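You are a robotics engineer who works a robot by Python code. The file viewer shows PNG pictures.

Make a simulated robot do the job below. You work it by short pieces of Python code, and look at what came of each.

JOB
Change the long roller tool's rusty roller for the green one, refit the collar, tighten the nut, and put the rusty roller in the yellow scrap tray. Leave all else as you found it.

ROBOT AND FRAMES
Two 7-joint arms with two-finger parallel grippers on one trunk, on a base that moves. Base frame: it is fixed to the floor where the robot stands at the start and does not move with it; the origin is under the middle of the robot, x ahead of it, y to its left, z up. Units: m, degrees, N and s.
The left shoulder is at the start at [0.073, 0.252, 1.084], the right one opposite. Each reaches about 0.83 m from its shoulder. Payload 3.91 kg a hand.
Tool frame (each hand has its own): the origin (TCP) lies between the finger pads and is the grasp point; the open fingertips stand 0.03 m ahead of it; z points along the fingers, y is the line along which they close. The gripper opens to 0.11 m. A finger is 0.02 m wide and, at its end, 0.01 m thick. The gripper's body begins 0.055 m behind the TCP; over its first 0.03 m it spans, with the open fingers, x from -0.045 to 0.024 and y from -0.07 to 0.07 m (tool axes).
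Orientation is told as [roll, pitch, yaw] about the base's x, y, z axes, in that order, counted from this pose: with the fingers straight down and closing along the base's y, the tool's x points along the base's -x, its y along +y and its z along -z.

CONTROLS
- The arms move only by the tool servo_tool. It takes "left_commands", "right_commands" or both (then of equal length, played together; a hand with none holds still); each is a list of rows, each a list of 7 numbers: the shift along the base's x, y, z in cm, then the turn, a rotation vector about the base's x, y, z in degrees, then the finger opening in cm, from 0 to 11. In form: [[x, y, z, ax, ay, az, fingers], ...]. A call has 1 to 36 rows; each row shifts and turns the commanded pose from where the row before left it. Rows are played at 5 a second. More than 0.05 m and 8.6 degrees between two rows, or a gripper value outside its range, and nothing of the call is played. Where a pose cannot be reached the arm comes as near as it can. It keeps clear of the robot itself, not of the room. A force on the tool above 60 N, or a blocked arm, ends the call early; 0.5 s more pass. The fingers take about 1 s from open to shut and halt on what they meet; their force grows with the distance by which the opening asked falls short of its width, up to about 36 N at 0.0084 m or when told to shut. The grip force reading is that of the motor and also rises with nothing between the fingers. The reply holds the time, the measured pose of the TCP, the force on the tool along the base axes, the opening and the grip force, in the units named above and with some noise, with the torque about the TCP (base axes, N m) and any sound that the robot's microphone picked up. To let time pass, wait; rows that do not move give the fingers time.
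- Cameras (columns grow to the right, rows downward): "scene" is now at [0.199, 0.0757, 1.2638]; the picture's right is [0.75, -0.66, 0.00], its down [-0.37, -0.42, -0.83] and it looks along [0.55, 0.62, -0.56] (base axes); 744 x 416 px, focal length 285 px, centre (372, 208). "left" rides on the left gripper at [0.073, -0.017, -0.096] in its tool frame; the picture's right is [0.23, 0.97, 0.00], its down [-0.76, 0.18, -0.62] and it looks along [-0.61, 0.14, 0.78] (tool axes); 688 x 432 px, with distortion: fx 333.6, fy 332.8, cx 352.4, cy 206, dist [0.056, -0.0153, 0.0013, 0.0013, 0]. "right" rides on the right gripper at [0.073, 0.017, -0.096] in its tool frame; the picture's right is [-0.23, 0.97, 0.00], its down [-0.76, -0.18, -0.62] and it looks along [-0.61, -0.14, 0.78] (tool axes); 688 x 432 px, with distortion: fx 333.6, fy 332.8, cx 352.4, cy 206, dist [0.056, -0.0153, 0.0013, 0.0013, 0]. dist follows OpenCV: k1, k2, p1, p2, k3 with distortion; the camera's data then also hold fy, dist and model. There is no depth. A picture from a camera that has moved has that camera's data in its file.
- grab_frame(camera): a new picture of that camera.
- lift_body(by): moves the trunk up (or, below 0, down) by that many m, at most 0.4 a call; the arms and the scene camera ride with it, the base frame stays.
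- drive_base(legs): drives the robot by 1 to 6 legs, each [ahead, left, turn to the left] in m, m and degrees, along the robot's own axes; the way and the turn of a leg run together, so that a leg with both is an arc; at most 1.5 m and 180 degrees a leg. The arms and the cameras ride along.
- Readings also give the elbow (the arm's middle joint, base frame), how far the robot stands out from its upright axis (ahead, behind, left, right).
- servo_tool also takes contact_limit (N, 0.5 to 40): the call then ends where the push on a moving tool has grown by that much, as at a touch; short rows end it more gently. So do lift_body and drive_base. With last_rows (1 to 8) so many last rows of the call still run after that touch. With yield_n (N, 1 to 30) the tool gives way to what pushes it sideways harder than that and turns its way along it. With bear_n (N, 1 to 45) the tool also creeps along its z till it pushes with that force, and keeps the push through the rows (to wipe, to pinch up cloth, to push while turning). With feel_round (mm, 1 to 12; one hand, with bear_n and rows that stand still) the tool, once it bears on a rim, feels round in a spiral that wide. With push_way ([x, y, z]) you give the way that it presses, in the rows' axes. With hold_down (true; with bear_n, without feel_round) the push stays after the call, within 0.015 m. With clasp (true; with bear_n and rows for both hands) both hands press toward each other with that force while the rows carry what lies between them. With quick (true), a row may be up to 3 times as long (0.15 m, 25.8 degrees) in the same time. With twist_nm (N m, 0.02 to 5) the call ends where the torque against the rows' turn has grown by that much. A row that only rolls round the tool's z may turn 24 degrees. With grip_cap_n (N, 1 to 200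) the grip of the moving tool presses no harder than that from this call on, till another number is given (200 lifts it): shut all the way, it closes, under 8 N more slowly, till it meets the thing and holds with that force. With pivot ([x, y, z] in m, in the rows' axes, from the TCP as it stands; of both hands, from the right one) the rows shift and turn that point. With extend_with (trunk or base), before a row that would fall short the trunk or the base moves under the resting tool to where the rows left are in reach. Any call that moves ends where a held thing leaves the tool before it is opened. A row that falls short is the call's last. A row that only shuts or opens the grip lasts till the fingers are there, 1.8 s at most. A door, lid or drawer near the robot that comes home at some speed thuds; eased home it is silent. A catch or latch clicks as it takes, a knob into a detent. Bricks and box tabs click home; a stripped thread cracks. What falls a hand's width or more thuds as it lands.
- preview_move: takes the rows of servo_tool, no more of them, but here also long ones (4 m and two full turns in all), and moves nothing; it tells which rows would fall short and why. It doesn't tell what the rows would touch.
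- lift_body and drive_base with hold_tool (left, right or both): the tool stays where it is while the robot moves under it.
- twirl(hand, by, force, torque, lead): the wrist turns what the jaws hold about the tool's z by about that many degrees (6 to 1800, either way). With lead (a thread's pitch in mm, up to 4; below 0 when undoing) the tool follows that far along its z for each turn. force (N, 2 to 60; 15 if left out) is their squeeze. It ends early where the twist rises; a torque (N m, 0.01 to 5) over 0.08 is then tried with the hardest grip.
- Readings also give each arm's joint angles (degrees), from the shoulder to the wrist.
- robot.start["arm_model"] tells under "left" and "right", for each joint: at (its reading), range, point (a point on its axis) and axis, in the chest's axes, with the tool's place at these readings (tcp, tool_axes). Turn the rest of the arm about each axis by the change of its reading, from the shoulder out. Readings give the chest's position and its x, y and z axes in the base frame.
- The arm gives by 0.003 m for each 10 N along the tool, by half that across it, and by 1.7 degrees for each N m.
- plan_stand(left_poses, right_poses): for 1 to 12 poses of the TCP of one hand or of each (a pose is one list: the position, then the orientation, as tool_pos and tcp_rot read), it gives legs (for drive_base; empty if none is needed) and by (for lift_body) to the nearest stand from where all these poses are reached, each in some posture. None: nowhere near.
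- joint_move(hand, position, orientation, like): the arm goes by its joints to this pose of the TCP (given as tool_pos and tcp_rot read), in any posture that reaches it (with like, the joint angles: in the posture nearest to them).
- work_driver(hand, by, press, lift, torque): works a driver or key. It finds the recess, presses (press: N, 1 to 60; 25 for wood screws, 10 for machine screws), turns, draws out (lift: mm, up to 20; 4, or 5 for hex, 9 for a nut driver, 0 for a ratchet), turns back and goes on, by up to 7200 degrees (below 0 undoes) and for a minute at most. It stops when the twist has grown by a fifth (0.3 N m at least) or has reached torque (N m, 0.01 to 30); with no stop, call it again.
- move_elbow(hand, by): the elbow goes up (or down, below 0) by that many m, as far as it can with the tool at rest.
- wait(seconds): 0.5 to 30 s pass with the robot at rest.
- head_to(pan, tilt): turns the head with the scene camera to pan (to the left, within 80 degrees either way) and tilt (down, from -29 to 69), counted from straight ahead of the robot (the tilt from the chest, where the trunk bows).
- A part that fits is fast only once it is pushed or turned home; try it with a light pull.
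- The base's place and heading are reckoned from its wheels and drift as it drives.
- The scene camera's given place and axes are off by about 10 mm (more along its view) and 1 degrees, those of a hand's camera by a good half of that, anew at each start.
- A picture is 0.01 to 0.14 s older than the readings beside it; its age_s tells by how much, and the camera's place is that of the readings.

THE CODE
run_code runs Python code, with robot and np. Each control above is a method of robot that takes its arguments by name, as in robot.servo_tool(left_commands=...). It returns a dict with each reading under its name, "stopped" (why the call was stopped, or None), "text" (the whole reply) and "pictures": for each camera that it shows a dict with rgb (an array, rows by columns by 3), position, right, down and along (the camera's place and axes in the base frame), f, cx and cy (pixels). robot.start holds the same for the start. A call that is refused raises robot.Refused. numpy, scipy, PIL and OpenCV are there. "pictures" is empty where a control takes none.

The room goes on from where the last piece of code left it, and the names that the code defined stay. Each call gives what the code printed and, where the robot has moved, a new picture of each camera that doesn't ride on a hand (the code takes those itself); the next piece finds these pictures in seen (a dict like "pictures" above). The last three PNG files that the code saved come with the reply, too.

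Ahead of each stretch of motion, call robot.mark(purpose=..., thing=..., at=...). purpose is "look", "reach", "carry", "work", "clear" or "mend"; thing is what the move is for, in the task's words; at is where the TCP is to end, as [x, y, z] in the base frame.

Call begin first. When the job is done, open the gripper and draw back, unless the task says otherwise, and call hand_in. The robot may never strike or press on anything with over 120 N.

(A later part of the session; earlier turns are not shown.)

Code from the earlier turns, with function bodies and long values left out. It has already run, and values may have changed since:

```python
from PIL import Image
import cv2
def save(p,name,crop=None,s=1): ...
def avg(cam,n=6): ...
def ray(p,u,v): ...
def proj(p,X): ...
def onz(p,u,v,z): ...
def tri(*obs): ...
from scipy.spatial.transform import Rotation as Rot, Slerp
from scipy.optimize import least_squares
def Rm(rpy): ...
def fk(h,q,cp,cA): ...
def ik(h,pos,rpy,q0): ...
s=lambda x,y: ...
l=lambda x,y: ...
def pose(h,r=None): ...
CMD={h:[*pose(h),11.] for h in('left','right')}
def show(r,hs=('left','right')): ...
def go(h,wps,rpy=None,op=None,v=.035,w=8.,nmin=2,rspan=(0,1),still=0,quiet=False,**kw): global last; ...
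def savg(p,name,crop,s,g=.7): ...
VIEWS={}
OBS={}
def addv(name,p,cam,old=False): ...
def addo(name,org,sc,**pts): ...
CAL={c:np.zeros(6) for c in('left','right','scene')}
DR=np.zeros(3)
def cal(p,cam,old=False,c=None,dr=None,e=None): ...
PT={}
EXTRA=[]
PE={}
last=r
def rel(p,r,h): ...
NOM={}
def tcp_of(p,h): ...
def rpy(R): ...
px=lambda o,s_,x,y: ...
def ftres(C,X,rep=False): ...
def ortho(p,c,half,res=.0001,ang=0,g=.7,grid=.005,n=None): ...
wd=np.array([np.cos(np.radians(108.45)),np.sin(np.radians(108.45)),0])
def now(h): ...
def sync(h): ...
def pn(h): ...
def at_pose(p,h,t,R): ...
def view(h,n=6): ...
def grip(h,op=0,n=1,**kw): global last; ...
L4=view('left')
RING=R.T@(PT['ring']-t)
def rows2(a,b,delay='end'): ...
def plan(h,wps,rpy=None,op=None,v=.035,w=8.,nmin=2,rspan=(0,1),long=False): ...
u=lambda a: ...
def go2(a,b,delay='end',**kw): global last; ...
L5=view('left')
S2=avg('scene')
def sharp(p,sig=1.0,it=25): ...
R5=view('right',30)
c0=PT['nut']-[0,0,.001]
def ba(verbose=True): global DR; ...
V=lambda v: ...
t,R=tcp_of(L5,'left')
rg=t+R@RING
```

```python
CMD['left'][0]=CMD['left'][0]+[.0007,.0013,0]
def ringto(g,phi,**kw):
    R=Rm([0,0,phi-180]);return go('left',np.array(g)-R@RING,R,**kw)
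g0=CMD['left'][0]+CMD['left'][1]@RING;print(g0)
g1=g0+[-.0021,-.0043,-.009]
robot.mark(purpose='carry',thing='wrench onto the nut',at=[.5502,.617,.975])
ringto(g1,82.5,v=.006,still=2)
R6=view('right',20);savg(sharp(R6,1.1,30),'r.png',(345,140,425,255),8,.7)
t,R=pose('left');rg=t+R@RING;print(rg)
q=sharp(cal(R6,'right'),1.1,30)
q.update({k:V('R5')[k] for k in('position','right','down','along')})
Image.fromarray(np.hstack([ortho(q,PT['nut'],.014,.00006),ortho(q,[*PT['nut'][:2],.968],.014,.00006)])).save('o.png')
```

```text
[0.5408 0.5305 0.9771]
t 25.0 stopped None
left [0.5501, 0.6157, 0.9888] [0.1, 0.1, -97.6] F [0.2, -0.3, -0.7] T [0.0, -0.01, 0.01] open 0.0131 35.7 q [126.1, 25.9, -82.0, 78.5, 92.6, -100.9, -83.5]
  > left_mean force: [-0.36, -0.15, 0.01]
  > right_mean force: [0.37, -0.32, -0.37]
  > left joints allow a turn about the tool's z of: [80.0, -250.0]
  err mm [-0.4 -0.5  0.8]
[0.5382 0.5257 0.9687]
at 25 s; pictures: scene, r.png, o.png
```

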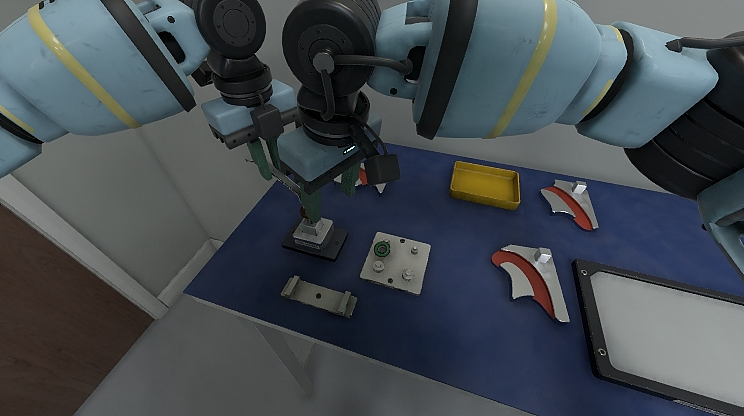

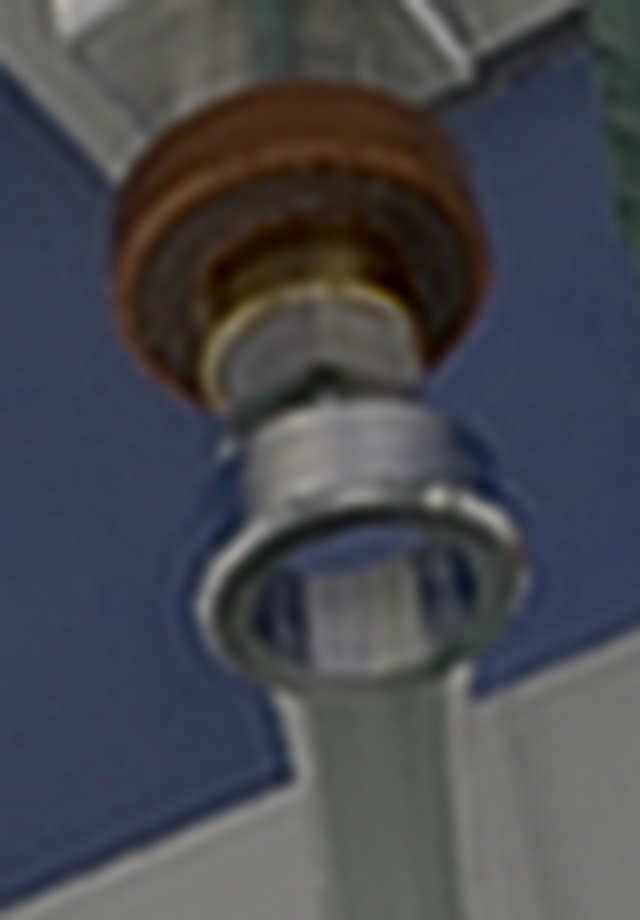

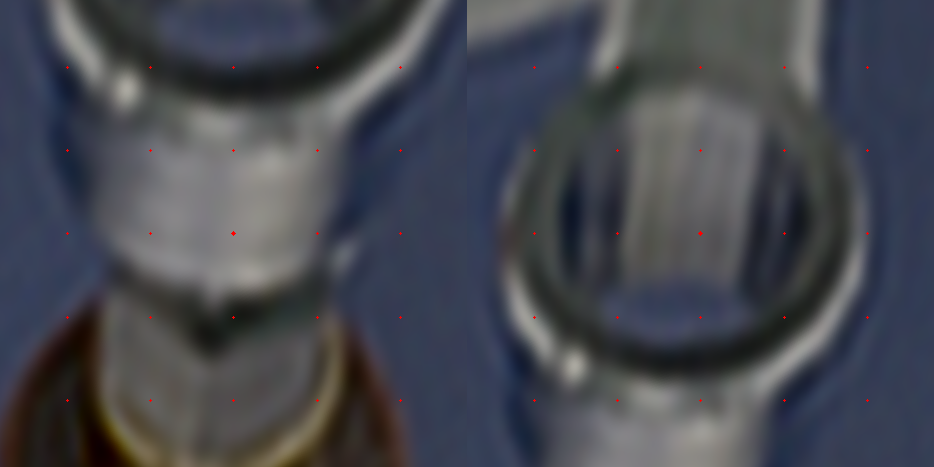

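```python
g2=g1+[.0004,-.0004,-.0135]
ringto(g2,82.5,v=.002,contact_limit=3)
def lookring(z=None):
    global R6
    R6=view('right',20);savg(sharp(R6,1.1,30),'r.png',(345,140,425,255),8,.7)
    t,R=pose('left');rg=t+R@RING;print('ring',rg)
    q=sharp(cal(R6,'right'),1.1,30);q.update({k:V('R5')[k] for k in('position','right','down','along')})
    Image.fromarray(ortho(q,[*PT['nut'][:2],z or rg[2]],.014,.00006)).save('o.png')
lookring()
```

```text
t 27.1 stopped None
left [0.5499, 0.6138, 0.9753] [0.1, -0.2, -97.5] F [0.3, 0.1, 2.6] T [-0.17, 0.0, 0.01] open 0.0134 35.9 q [124.7, 26.0, -82.2, 78.9, 91.9, -99.9, -83.3]
  > left joints allow a turn about the tool's z of: [80.0, -250.0]
  err mm [-1.  -2.   0.8]
ring [0.5381 0.5237 0.9557]
at 27 s; pictures: scene, r.png, o.png
```

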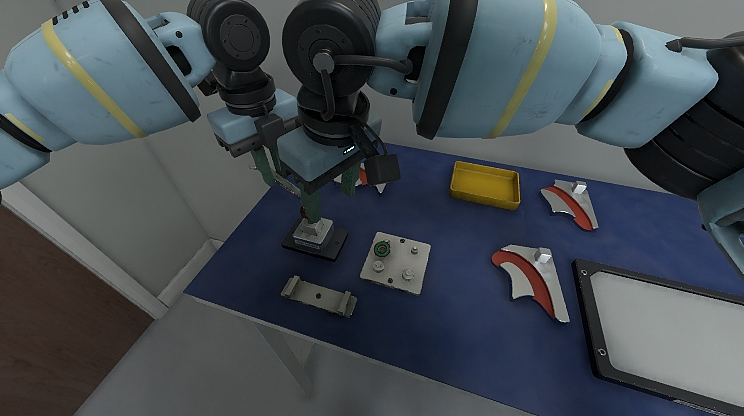

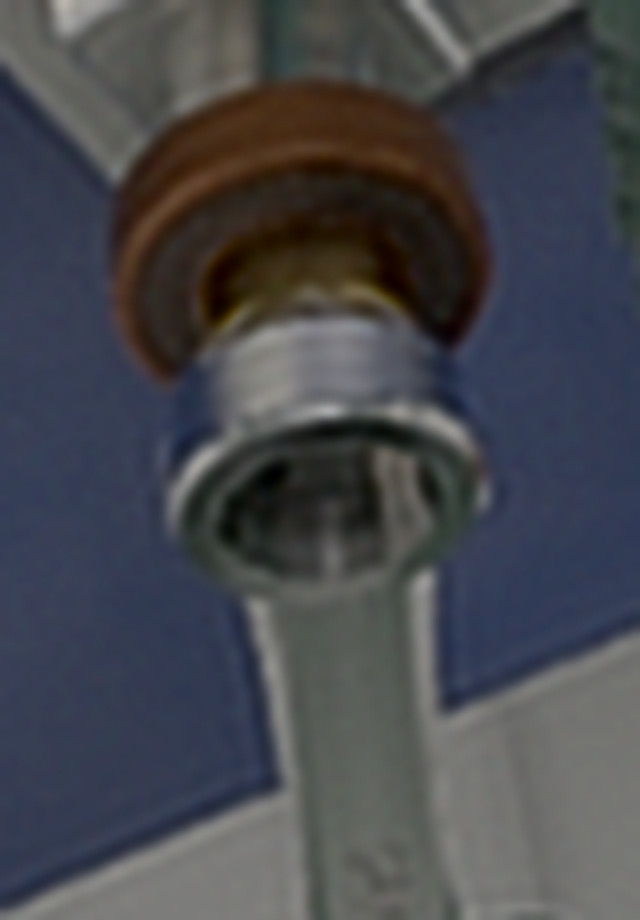

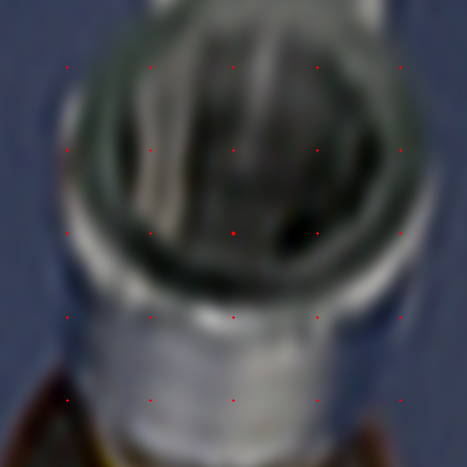

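```python
L6=view('left');print(now('left')[0])
def toolview(p,h):
    q=cal(NOM[h],h);q['rgb']=p['rgb'];return q
Image.fromarray(np.vstack([ortho(sharp(toolview(p,'left'),.9,10),[.01,0,.0203],(.06,.018),.0001) for p in(L4,L5,L6)])).save('o.png')
```

```text
[0.5504 0.6158 0.9741]
at 27 s; pictures: o.png
```

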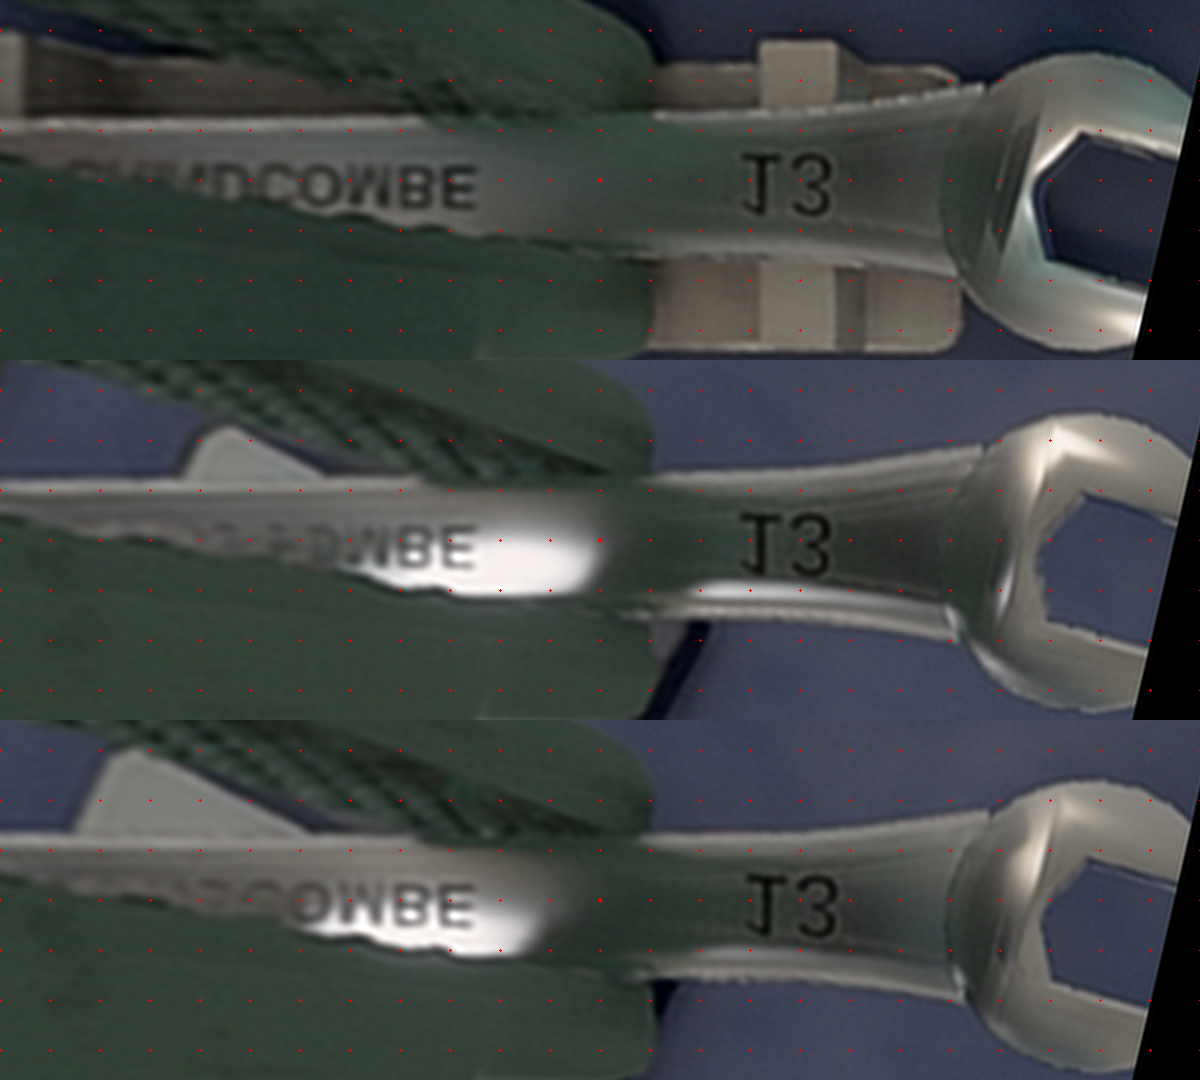

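```python
def nutT(r=None):
    r=r or last;t,R=pose('left',r);F=np.array(r.get('left_mean force',r['left_contact_force']));T=np.array(r['left_torque'])
    return round(float((T+np.cross(t-PT['nut'],F))[2]),2)
def arc(deg,step=3.,dz=0,still=2,piv=None,**kw):
    global last
    n=max(1,int(np.ceil(abs(deg)/step)));t,R,o=CMD['left'];c=t+R@(RING if piv is None else piv);rows=[]
    Z=Rot.from_euler('z',deg/n,degrees=True).as_matrix()
    for i in range(n):
        t2=c+Z@(t-c)+[0,0,dz/n];rows.append([*map(float,(t2-t)*100),0,0,deg/n,o]);t=t2;R=Z@R
    rows+=[[0,0,0,0,0,0,o]]*still
    r=robot.servo_tool(left_commands=rows,**kw);last=r;show(r,['left']);print('  torque about nut',nutT())
    CMD['left']=[t,R,o] if not r['stopped'] else [*pose('left'),o]
    return r
robot.mark(purpose='work',thing='nut',at=[.531,.617,.975])
arc(12,2.5,contact_limit=20)
lookring(.9595)
```

```text
t 28.8 stopped None
left [0.5327, 0.6157, 0.9741] [-0.2, -0.1, -85.3] F [0.0, -0.6, -0.9] T [-0.03, 0.01, 0.02] open 0.0132 35.9 q [125.7, 29.4, -83.4, 84.0, 93.4, -99.4, -69.4]
  > left_mean force: [-0.07, 0.27, -0.94]
  > right_mean force: [-0.25, 0.27, -0.28]
  > left joints allow a turn about the tool's z of: [100.0, -240.0]
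  torque about nut 0.02
ring [0.5401 0.5252 0.9543]
at 29 s; pictures: scene, r.png, o.png
```

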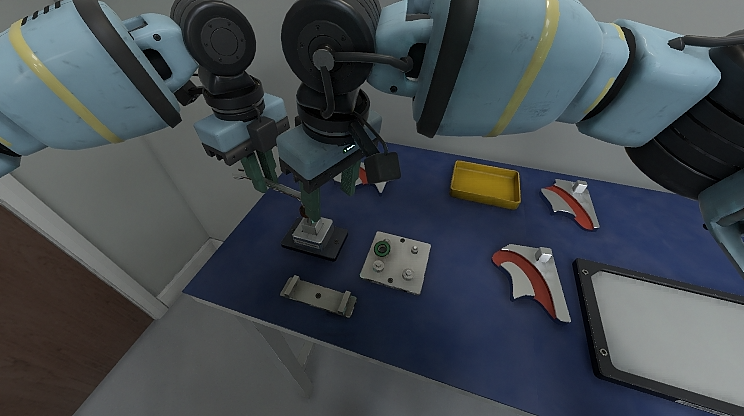

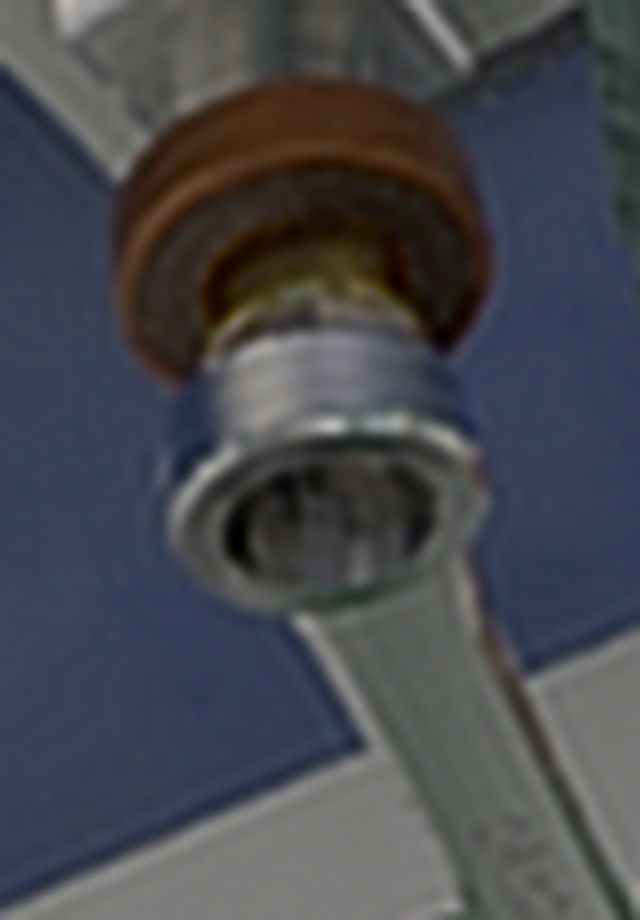

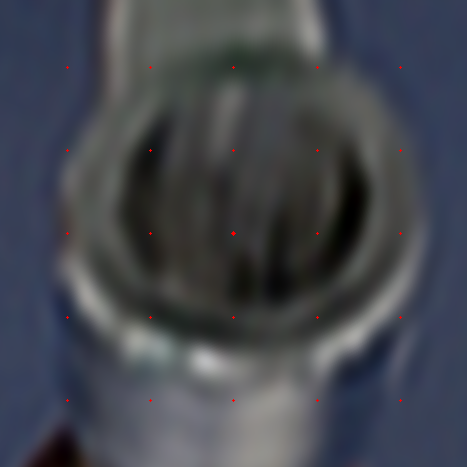

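```python
L7=view('left',12);print(now('left')[0]);S3=avg('scene')
ims=[ortho(sharp(toolview(p,'left'),.9,10),[.01,0,.0203],(.06,.018),.0001,grid=0) for p in(L4,L5,L6,L7)]
def hp(i): g=cv2.cvtColor(i,cv2.COLOR_RGB2GRAY).astype(np.float32);return np.log(cv2.GaussianBlur(g,(0,0),2)+5)-np.log(cv2.GaussianBlur(g,(0,0),10)+5)
for nm,(x0,x1,y0,y1) in dict(n13=(730,845,145,225),E=(395,485,160,213),OM=(290,395,160,210),DC=(200,300,158,195)).items():
    T=hp(ims[0])[y0:y1,x0:x1];o=[]
    for im in ims[1:]:
        m=cv2.matchTemplate(hp(im)[y0-25:y1+25,x0-30:x1+30],T,cv2.TM_CCOEFF_NORMED);_,mx,_,l_=cv2.minMaxLoc(m);o.append((l_[0]-30,l_[1]-25,round(mx,2)))
    print(nm,(x0+x1)/2e4-.05,o)
Image.fromarray(np.vstack([ims[0],ims[3]])).save('o.png');savg(L7,'l.png',None,2,.7);savg(S3,'s.png',(260,160,340,240),10,.7)
```

```text
[0.5318 0.6158 0.9742]
n13 0.028749999999999998 [(-1, 0, 0.89), (5, 2, 0.95), (8, 2, 0.94)]
E -0.006000000000000005 [(-1, -1, 0.94), (-5, -2, 0.94), (-6, -3, 0.94)]
OM -0.01575 [(-1, -1, 0.7), (-9, -3, 0.86), (-12, -4, 0.89)]
DC -0.025 [(-22, -12, 0.45), (-14, -4, 0.63), (-20, -6, 0.88)]
at 29 s; pictures: o.png, l.png, s.png
```

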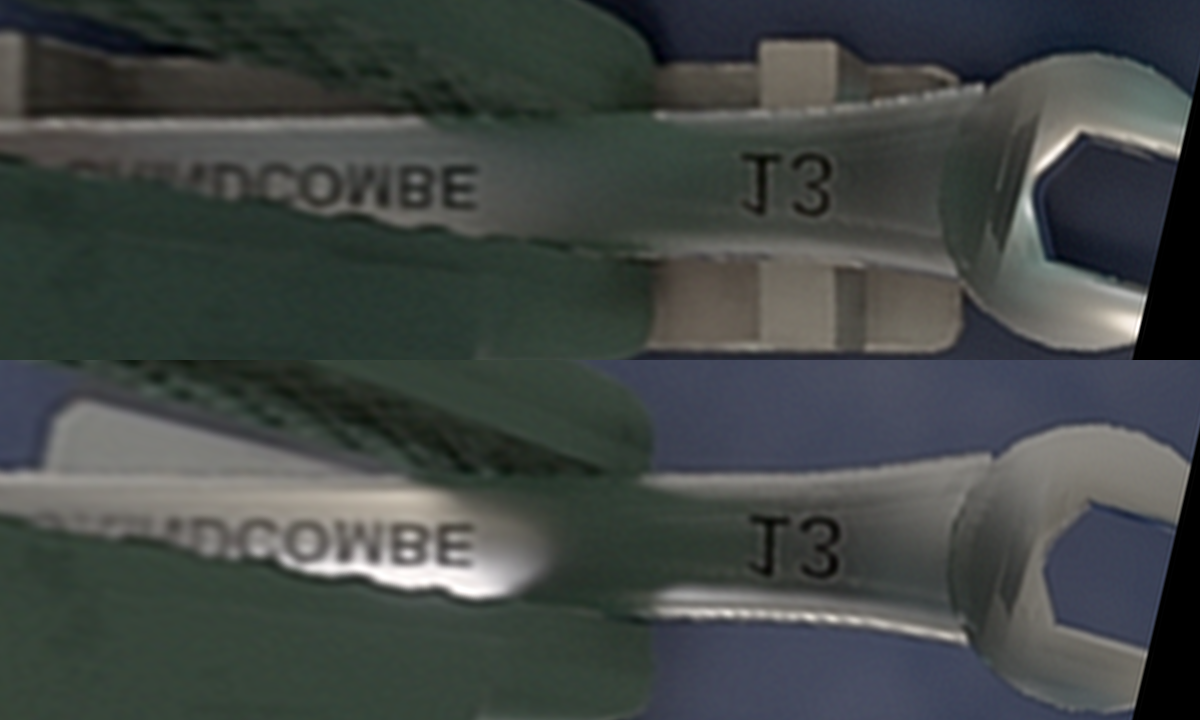

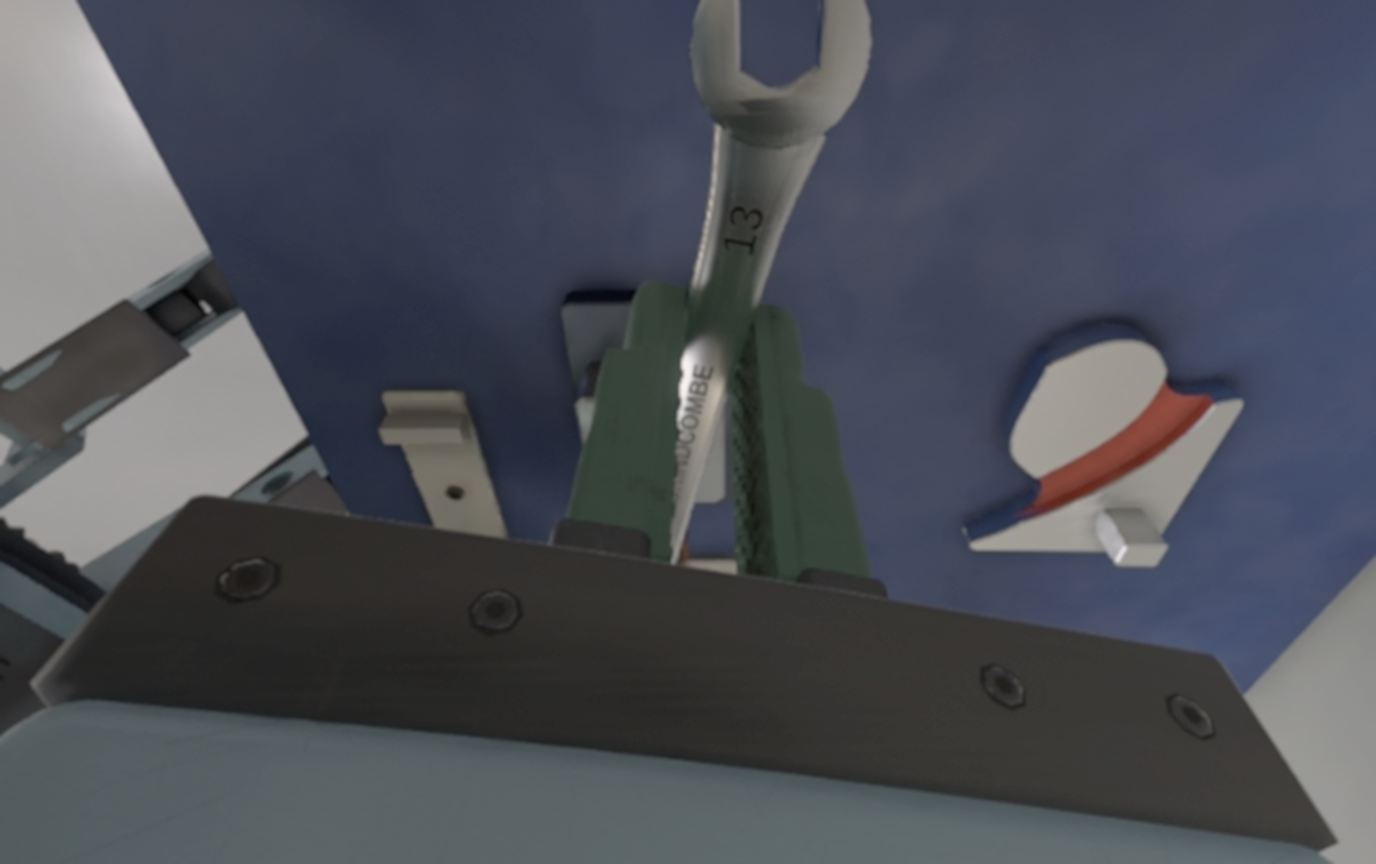

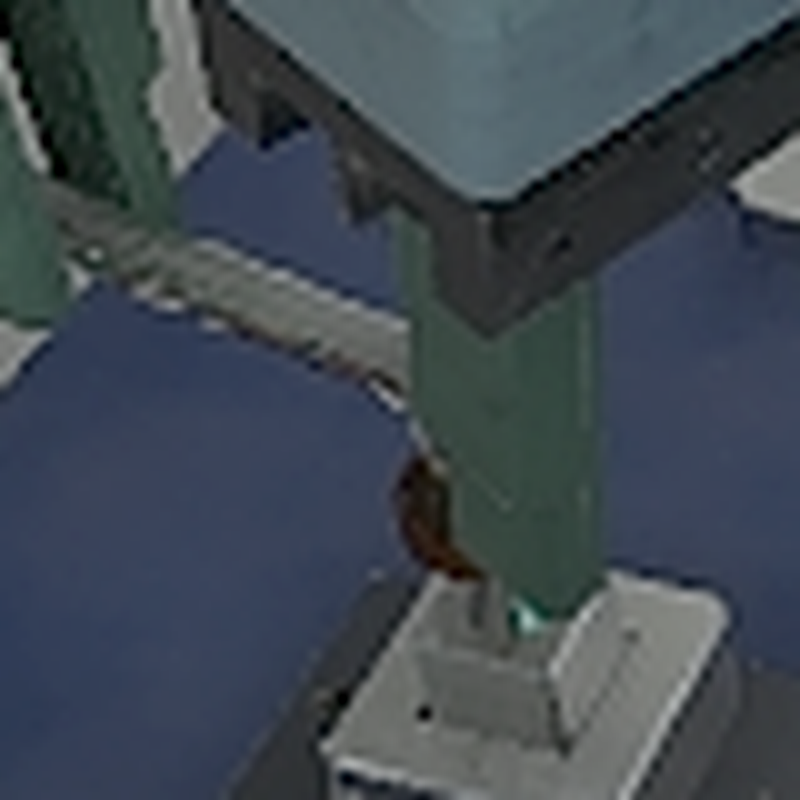

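```python
Ry=lambda a:Rot.from_euler('y',a).as_matrix()
TH=.0875;PV=np.array([.002,0,.023]);JAW0=np.array([.0607,-.0031,.0229])
def jawpt(): return PV+Ry(-TH)@(JAW0-PV)
def jawpose(g,corner):
    R=Rm([0,0,corner-15])@Ry(TH);return np.array(g)-R@jawpt(),R
NUT=np.array([.5385,.5272,.9534])
j0=NUT+.022*u(82.7);j0[2]=.9515
t,R=jawpose(j0,82.7);print(t,rpy(R))
a=dict(wps=[CMD['left'][0]+[0,.001,.012],[.545,.622,.989],t],rpy=R,rspan=(.12,1),w=8.4);b=dict(wps=[.555,.44,.985],rpy=[0,-30,88],v=.012,w=5)
ra,rb,_,_=rows2(a,b,'start');print(len(ra),robot.preview_move(left_commands=ra,right_commands=rb)['text'])
robot.mark(purpose='mend',thing='wrench, open end to the nut',at=t.tolist())
go2(a,b,'start')
L8=view('left',12);R8=view('right',16);savg(L8,'l.png',None,2,.7);savg(R8,'r.png',None,2,.7)
```

```text
[0.5622 0.6082 0.9741] [ 0.      5.0134 67.7   ]
28 every row is in reach
t 34.7 stopped None
left [0.5613, 0.6085, 0.973] [-0.4, 5.0, 67.4] F [-0.3, 1.3, -1.3] T [-0.02, -0.02, -0.01] open 0.0132 35.6 q [126.7, 23.4, -86.2, 73.1, 98.5, -98.2, 79.1]
right [0.5546, 0.4424, 0.985] [-0.1, -29.6, 87.7] F [1.0, -0.4, 0.5] T [-0.03, 0.0, 0.01] open 0.0553 0.1 q [126.6, 25.1, -84.9, 113.6, -101.8, 72.6, -137.2]
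  > left joints allow a turn about the tool's z of: [250.0, -90.0]
  > right joints allow a turn about the tool's z of: [330.0, -30.0]
  err left [-0.9  0.3 -1.1]
  err right [-0.4  2.4  0. ]
at 35 s; pictures: scene, l.png, r.png
```

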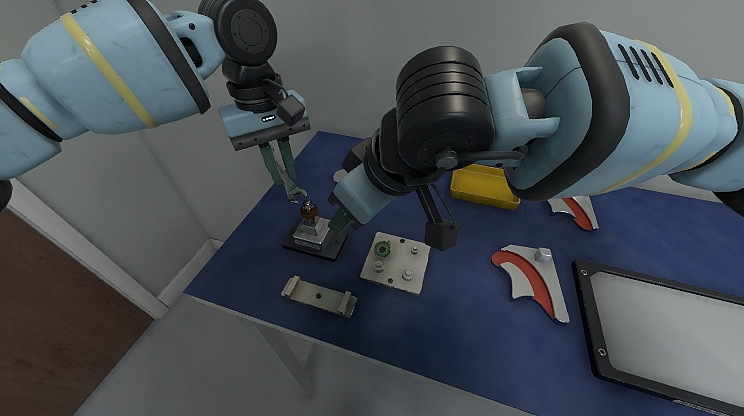

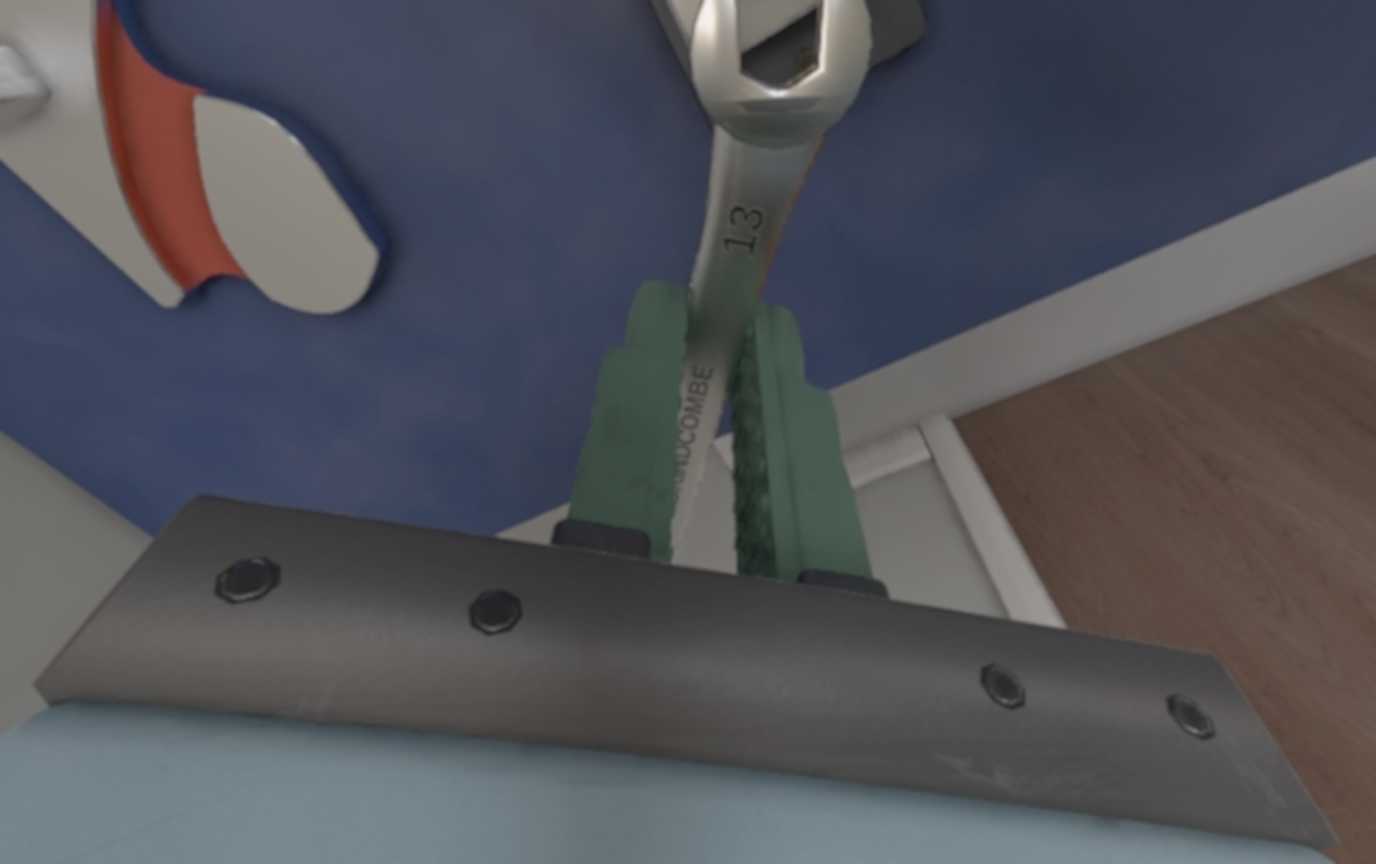

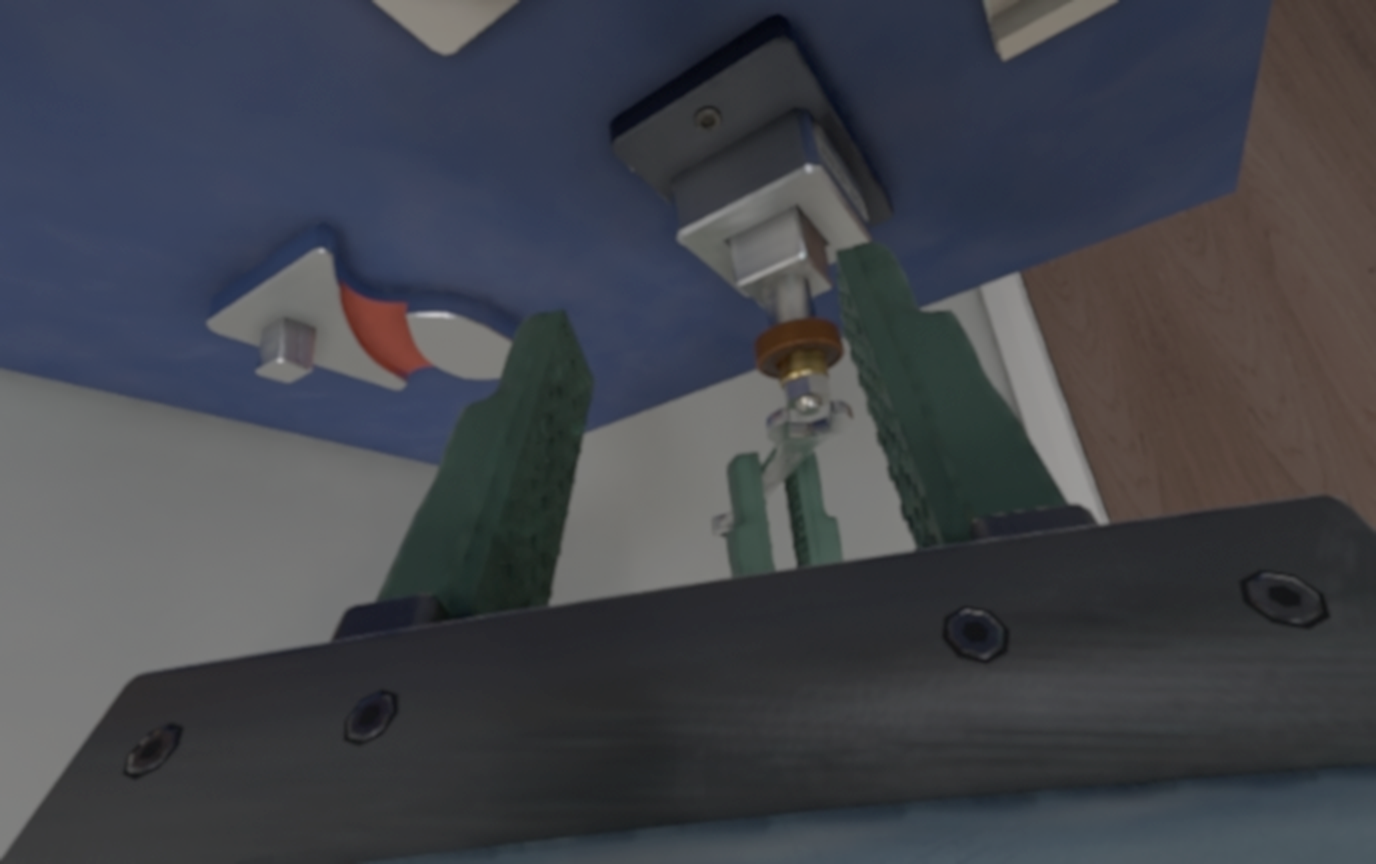

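```python
S4=avg('scene');savg(sharp(R8,1.1,30),'r.png',(360,120,440,235),10,.8);savg(S4,'s.png',(280,170,330,230),14,.7);savg(R8,'r2.png',(300,0,460,160),6,.7)
```

```text
at 35 s; pictures: r.png, s.png, r2.png
```

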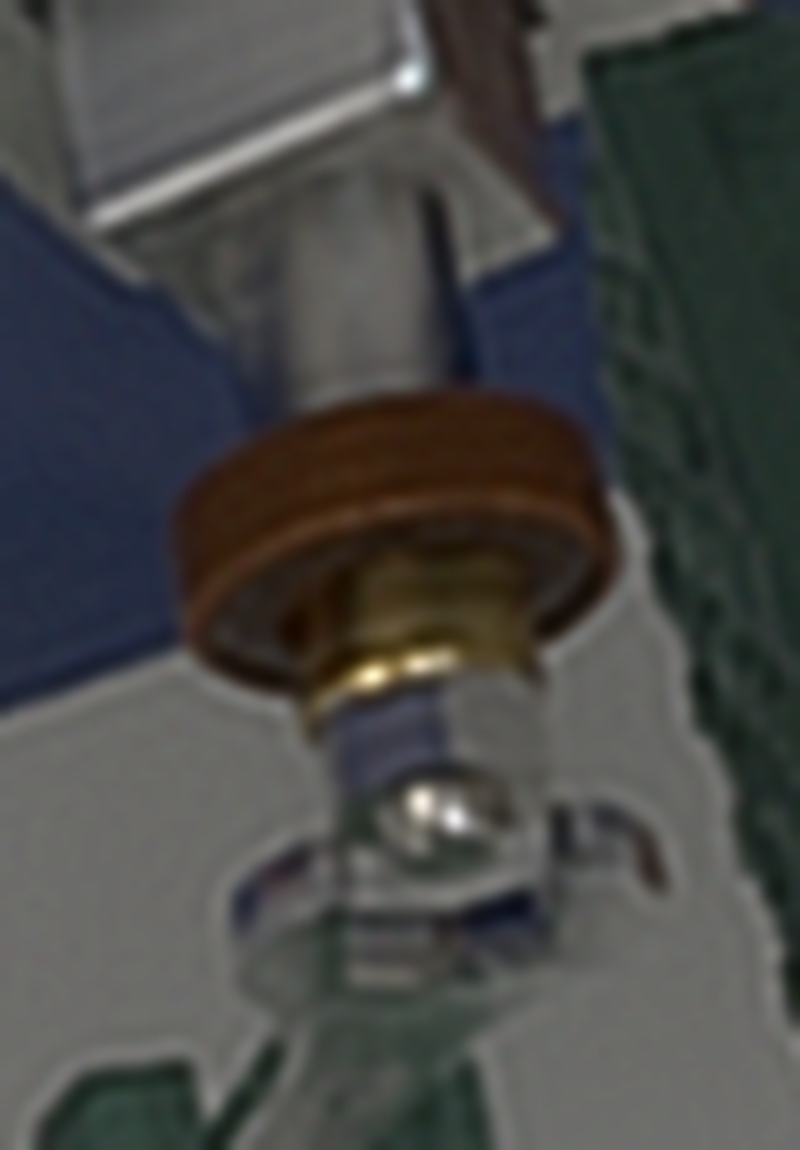

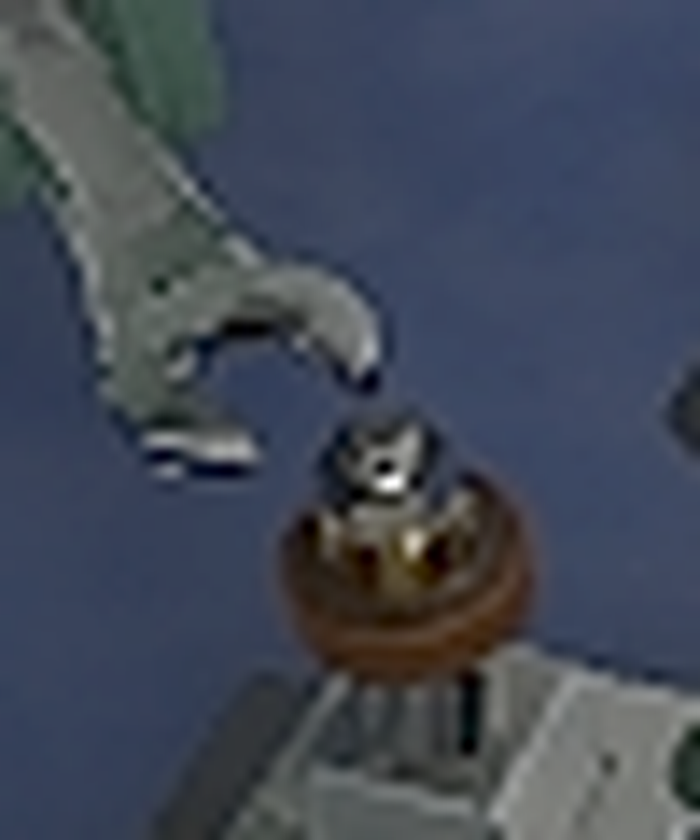

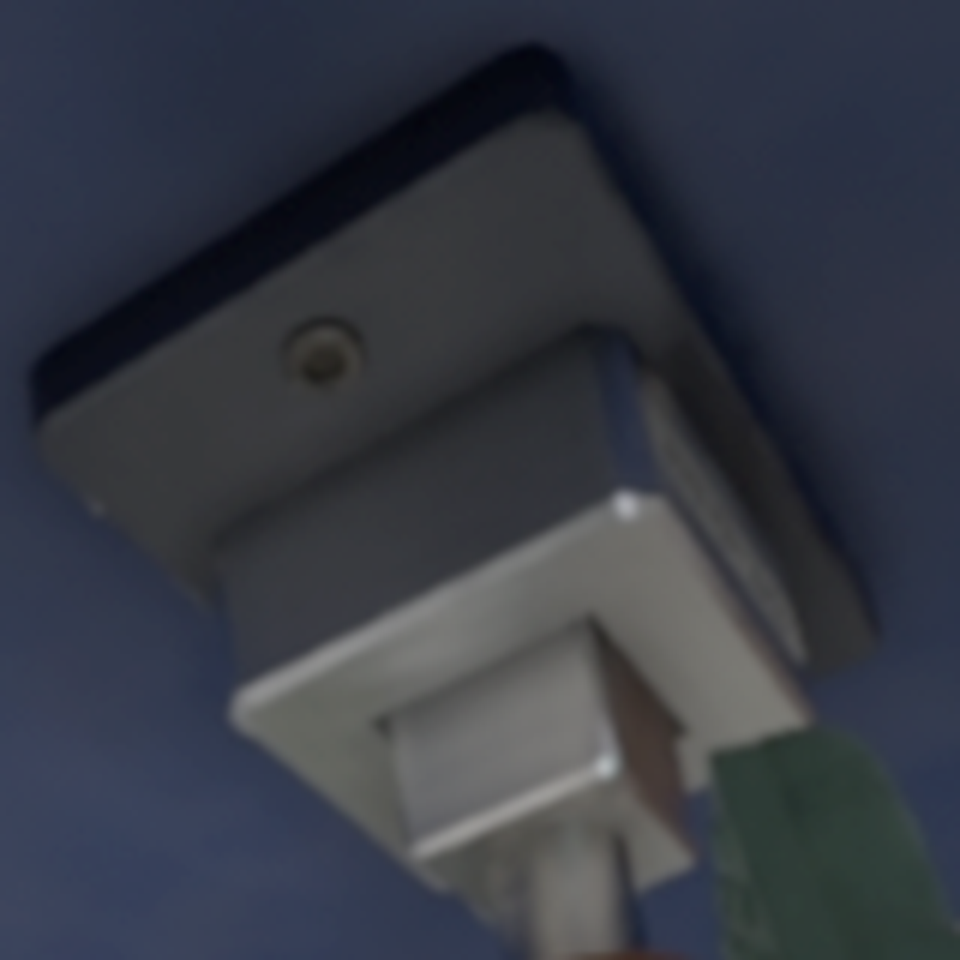

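```python
addv('R8',R8,'right');addo('R8',(300,0),6,bscrew=(322,360),sq1=(607,768),sq2=(412,857));addo('R8',(360,120),10,nut=(441,805))
ba()
def circ(c,r,n=48,a0=0): return np.array([np.array(c)+r*u(a0+360*i/n) for i in range(n+1)])
def overlay(p,polys,crop,s,g=.8,flip=True):
    im=Image.fromarray((255*(p['rgb']/255.)**g).astype(np.uint8)).crop(crop);im=np.array(im.resize((im.width*s,im.height*s),Image.LANCZOS))
    for P,col in polys:
        uv=(proj(p,P)-crop[:2]+.5)*s-.5;cv2.polylines(im,[np.round(uv*16).astype(np.int32)],False,col,1,cv2.LINE_AA,4)
    return im[::-1,::-1].copy() if flip else im
def jawpoly(t,R,dz):
    d=np.array([np.cos(np.radians(15)),-np.sin(np.radians(15)),0]);n=np.array([-d[1],d[0],0])
    P=np.array([JAW0+d*a+n*b+[0,0,dz] for a,b in((.009,.0066),(-.0038,.0066),(-.0076,0),(-.0038,-.0066),(.009,-.0066))])
    return t+(PV+(P-PV)@Ry(-TH).T)@R.T
def stack(N,a): return [(circ(N,.0075,6,a),(255,0,0)),(circ(N-[0,0,.0065],.0075,6,a),(255,0,0)),(circ(N-[0,0,.0145],.014),(255,255,0)),(circ(N-[0,0,.0145],.0075),(255,255,0)),(circ(N-[0,0,.0225],.014),(255,255,0))]
t,R=tcp_of(L8,'left');print(t+R@jawpt())
Image.fromarray(overlay(sharp(V('R8'),1.1,30),stack(PT['nut'],82.7)+[(jawpoly(t,R,d),(0,255,0)) for d in(-.0028,.0028)],(365,150,440,230),12)).save('o.png')
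```

```text
L0 rms 0.27 [ 0.   0.2 -0.4 -1.6  0.3 -0.1] {}
S0 rms 0.16 [ 0.1 -0.1 -0.   0.6  0.5  0.2] {}
S1 rms 0.3 [-0.1  0.  -0.1 -0.4 -0.5 -0. ] {}
R1 rms 0.36 [ 0.1 -0.2  0.3 -0.2  0.8 -1.9] {}
R2 rms 0.21 [ 0.4  0.1 -0.2 -0.   0.4  1.4] {}
L1 rms 0.21 [-0.3 -0.3 -0.2  0.6 -0.1 -1. ] {}
L2 rms 0.28 [ 0.   0.2  0.1 -0.4  0.2  0.1] {}
L3 rms 0.19 [ 0.1  0.2  0.2 -0.3  0.1 -0.3] {}
R5 rms 0.19 [-0.2  0.   0.5 -0.7 -0.2  0.3] {}
L5 rms 0.14 [ 0.3  0.1  0.  -0.2  0.4  0.5] {}
S2 rms 0.15 [ 0.   0.   0.1 -0.1 -0.1 -0.3] {}
R8 rms 0.26 [-0.  -0.2 -0.7  1.2 -0.1  1.2] {}
left [ -0.8  -2.6  -9.1 -11.6  -1.6  -6.1] [0.5 1.  1.1 3.6 3.1 2.1]
right [-1.  -0.3  1.5 -3.4  7.5  2.9] [0.4 0.9 1.1 3.  2.6 1.7]
scene [ -3.1  -1.7 -14.4   3.2  -6.9  -4.2] [2.8 3.  1.8 5.8 5.7 3.7]
drift [-0.001  -0.0022 -0.0089]
bscrew [0.5516 0.489  0.8718] [0.4 0.6 1.4]
bscrew2 [0.5261 0.5654 0.8704] [0.6 0.6 1.6]
cs [0.4658 0.449  0.8637] [0.7 0.9 1.7]
green [0.5818 0.4166 0.879 ] [0.4 0.6 1.5]
hole1 [0.5479 0.3769 0.8681] [0.4 0.5 1.5]
hole2 [0.6235 0.4034 0.868 ] [1.  0.6 2. ]
n13 [0.4783 0.4074 0.8795] [0.4 0.5 1.4]
nut [0.5387 0.5274 0.9544] [0.4 0.7 1.3]
pc1 [0.4928 0.4181 0.8745] [0.4 0.5 1.4]
pc2 [0.4619 0.4074 0.8744] [0.5 0.5 1.4]
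pegA [0.5714 0.3594 0.879 ] [0.4 0.5 1.5]
pegB [0.5554 0.405  0.8781] [0.4 0.5 1.5]
pegC [0.6162 0.3757 0.8774] [0.5 0.6 1.6]
ring [0.4404 0.5207 0.8804] [0.4 0.7 1.4]
sq1 [0.5315 0.5108 0.913 ] [0.4 0.7 1.4]
sq2 [0.5538 0.52   0.9122] [0.4 1.1 1.5]
txtE [0.4688 0.4382 0.8801] [0.5 0.7 1.7]
txtG [0.4565 0.4735 0.8804] [0.5 0.9 1.7]
[0.5402 0.5491 0.9505]
at 35 s; pictures: o.png
```

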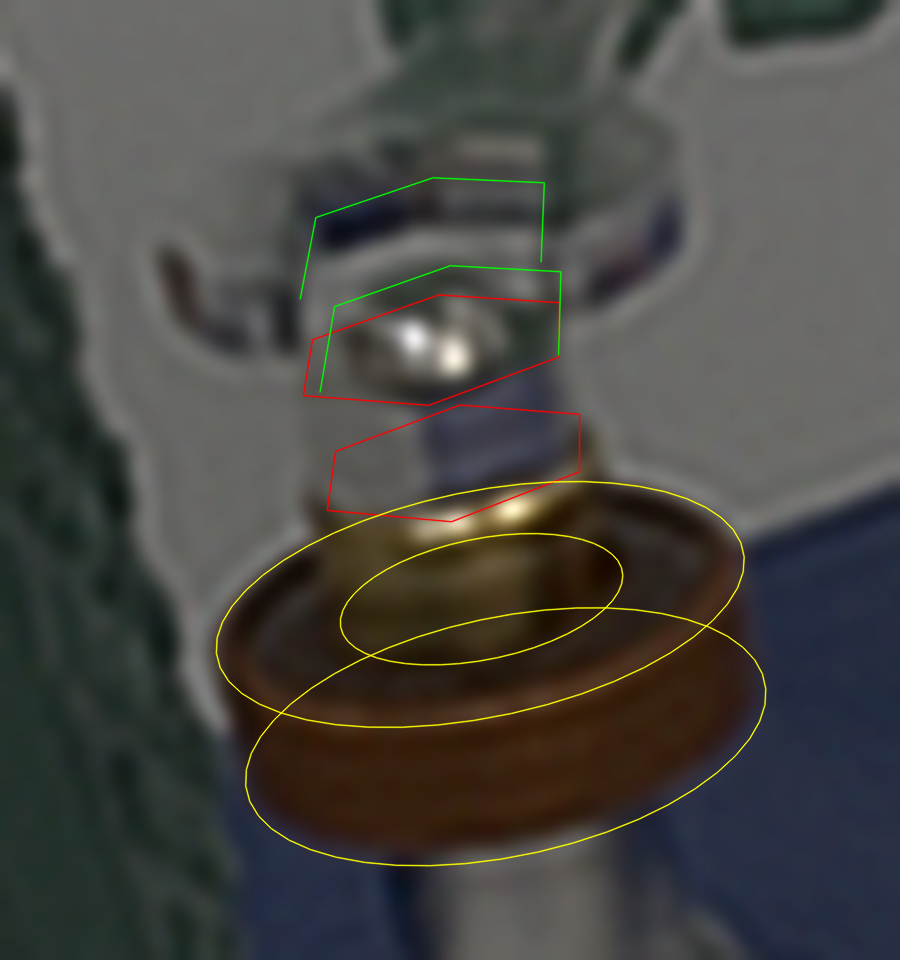

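```python
JAW0[2]=.0229-.0025
def mv(h,d,**kw): return go(h,CMD[h][0]+np.array(d),**kw)
robot.mark(purpose='carry',thing='wrench onto the nut',at=[.559,.587,.973])
mv('left',-.009*u(82.7)+.001*u(-7.3)+[0,0,-.0004],v=.004,still=2)
def lookjaw(a=82.7,N=None):
    global Lx,Rx
    Lx=view('left',10);Rx=view('right',14);q=sharp(Rx,1.1,30);q.update({k:V('R8')[k] for k in('position','right','down','along')})
    t,R=tcp_of(Lx,'left');print('jaw',t+R@jawpt())
    Image.fromarray(overlay(q,[],(365,150,440,230),10)).save('o.png')
    savg(sharp(Lx,.9,10),'l.png',(320,0,460,90),7,.8)
lookjaw()
```

```text
t 36.0 stopped None
left [0.5628, 0.5986, 0.9739] [-0.3, 5.0, 67.4] F [-0.8, 1.3, -1.3] T [-0.01, 0.05, -0.01] open 0.0132 36.2 q [126.6, 23.0, -85.9, 74.2, 98.6, -98.1, 80.5]
  > left_mean force: [-0.28, -0.23, -0.9]
  > right_mean force: [-0.14, -0.01, -0.34]
  > left joints allow a turn about the tool's z of: [250.0, -90.0]
  err mm [ 0.7 -0.6  0.2]
jaw [0.5415 0.539  0.9539]
at 36 s; pictures: scene, o.png, l.png
```

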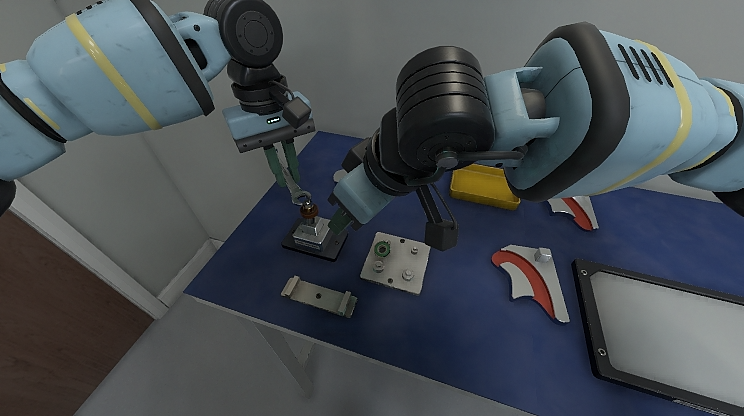

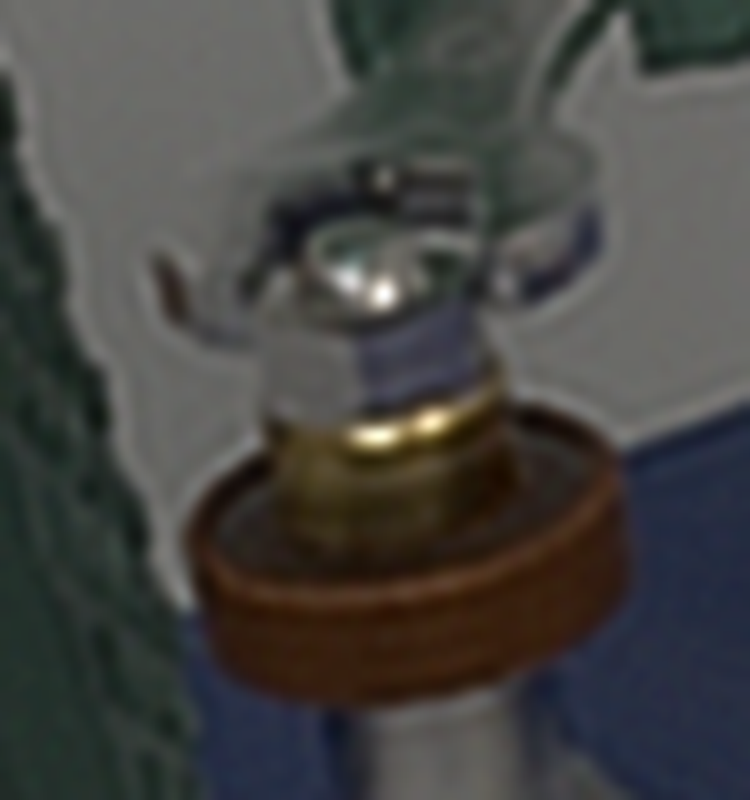

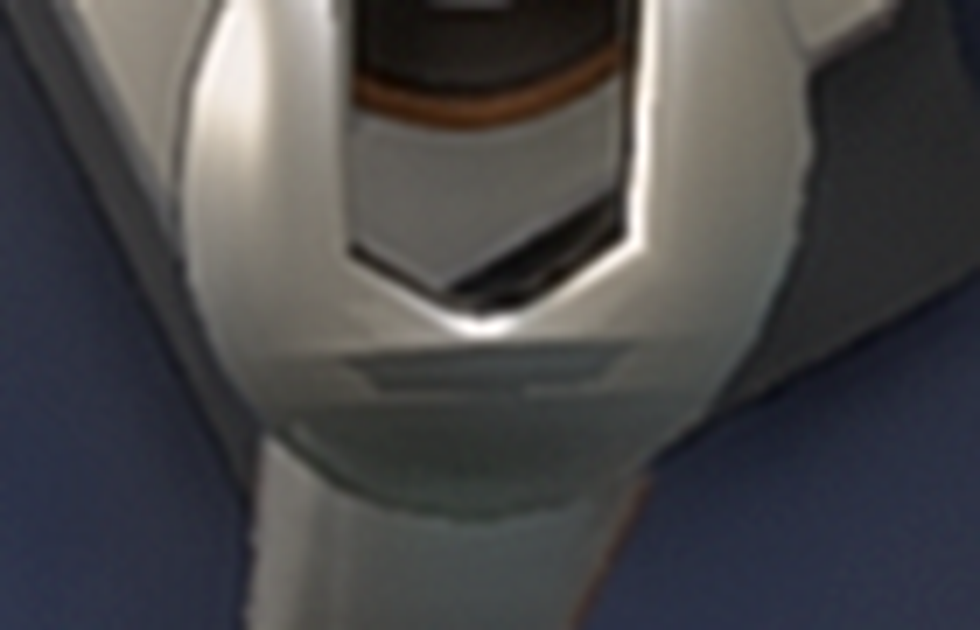

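```python
mv('left',-.0135*u(82.7)+[0,0,-.0005],v=.003,contact_limit=8,still=2)
lookjaw()
```

```text
t 37.6 stopped stopped in row 6 (left hand): the force on the tool changed by as much as was asked; the commanded pose now lies on the row's line, as far along as the tool got
left [0.5617, 0.5928, 0.973] [-0.3, 4.9, 67.9] F [0.7, 1.6, -1.5] T [0.04, -0.04, -0.07] open 0.0132 36.0 q [126.5, 23.2, -85.6, 75.8, 98.5, -98.1, 82.3]
  > left joints allow a turn about the tool's z of: [250.0, -90.0]
  > stopped in row 6 (left hand): the force on the tool changed by as much as was asked; the commanded pose now lies on the row's line, as far along as the tool got
  err mm [ 1.3  7.  -0.2]
jaw [0.5408 0.534  0.9527]
at 38 s; pictures: scene, o.png, l.png
```

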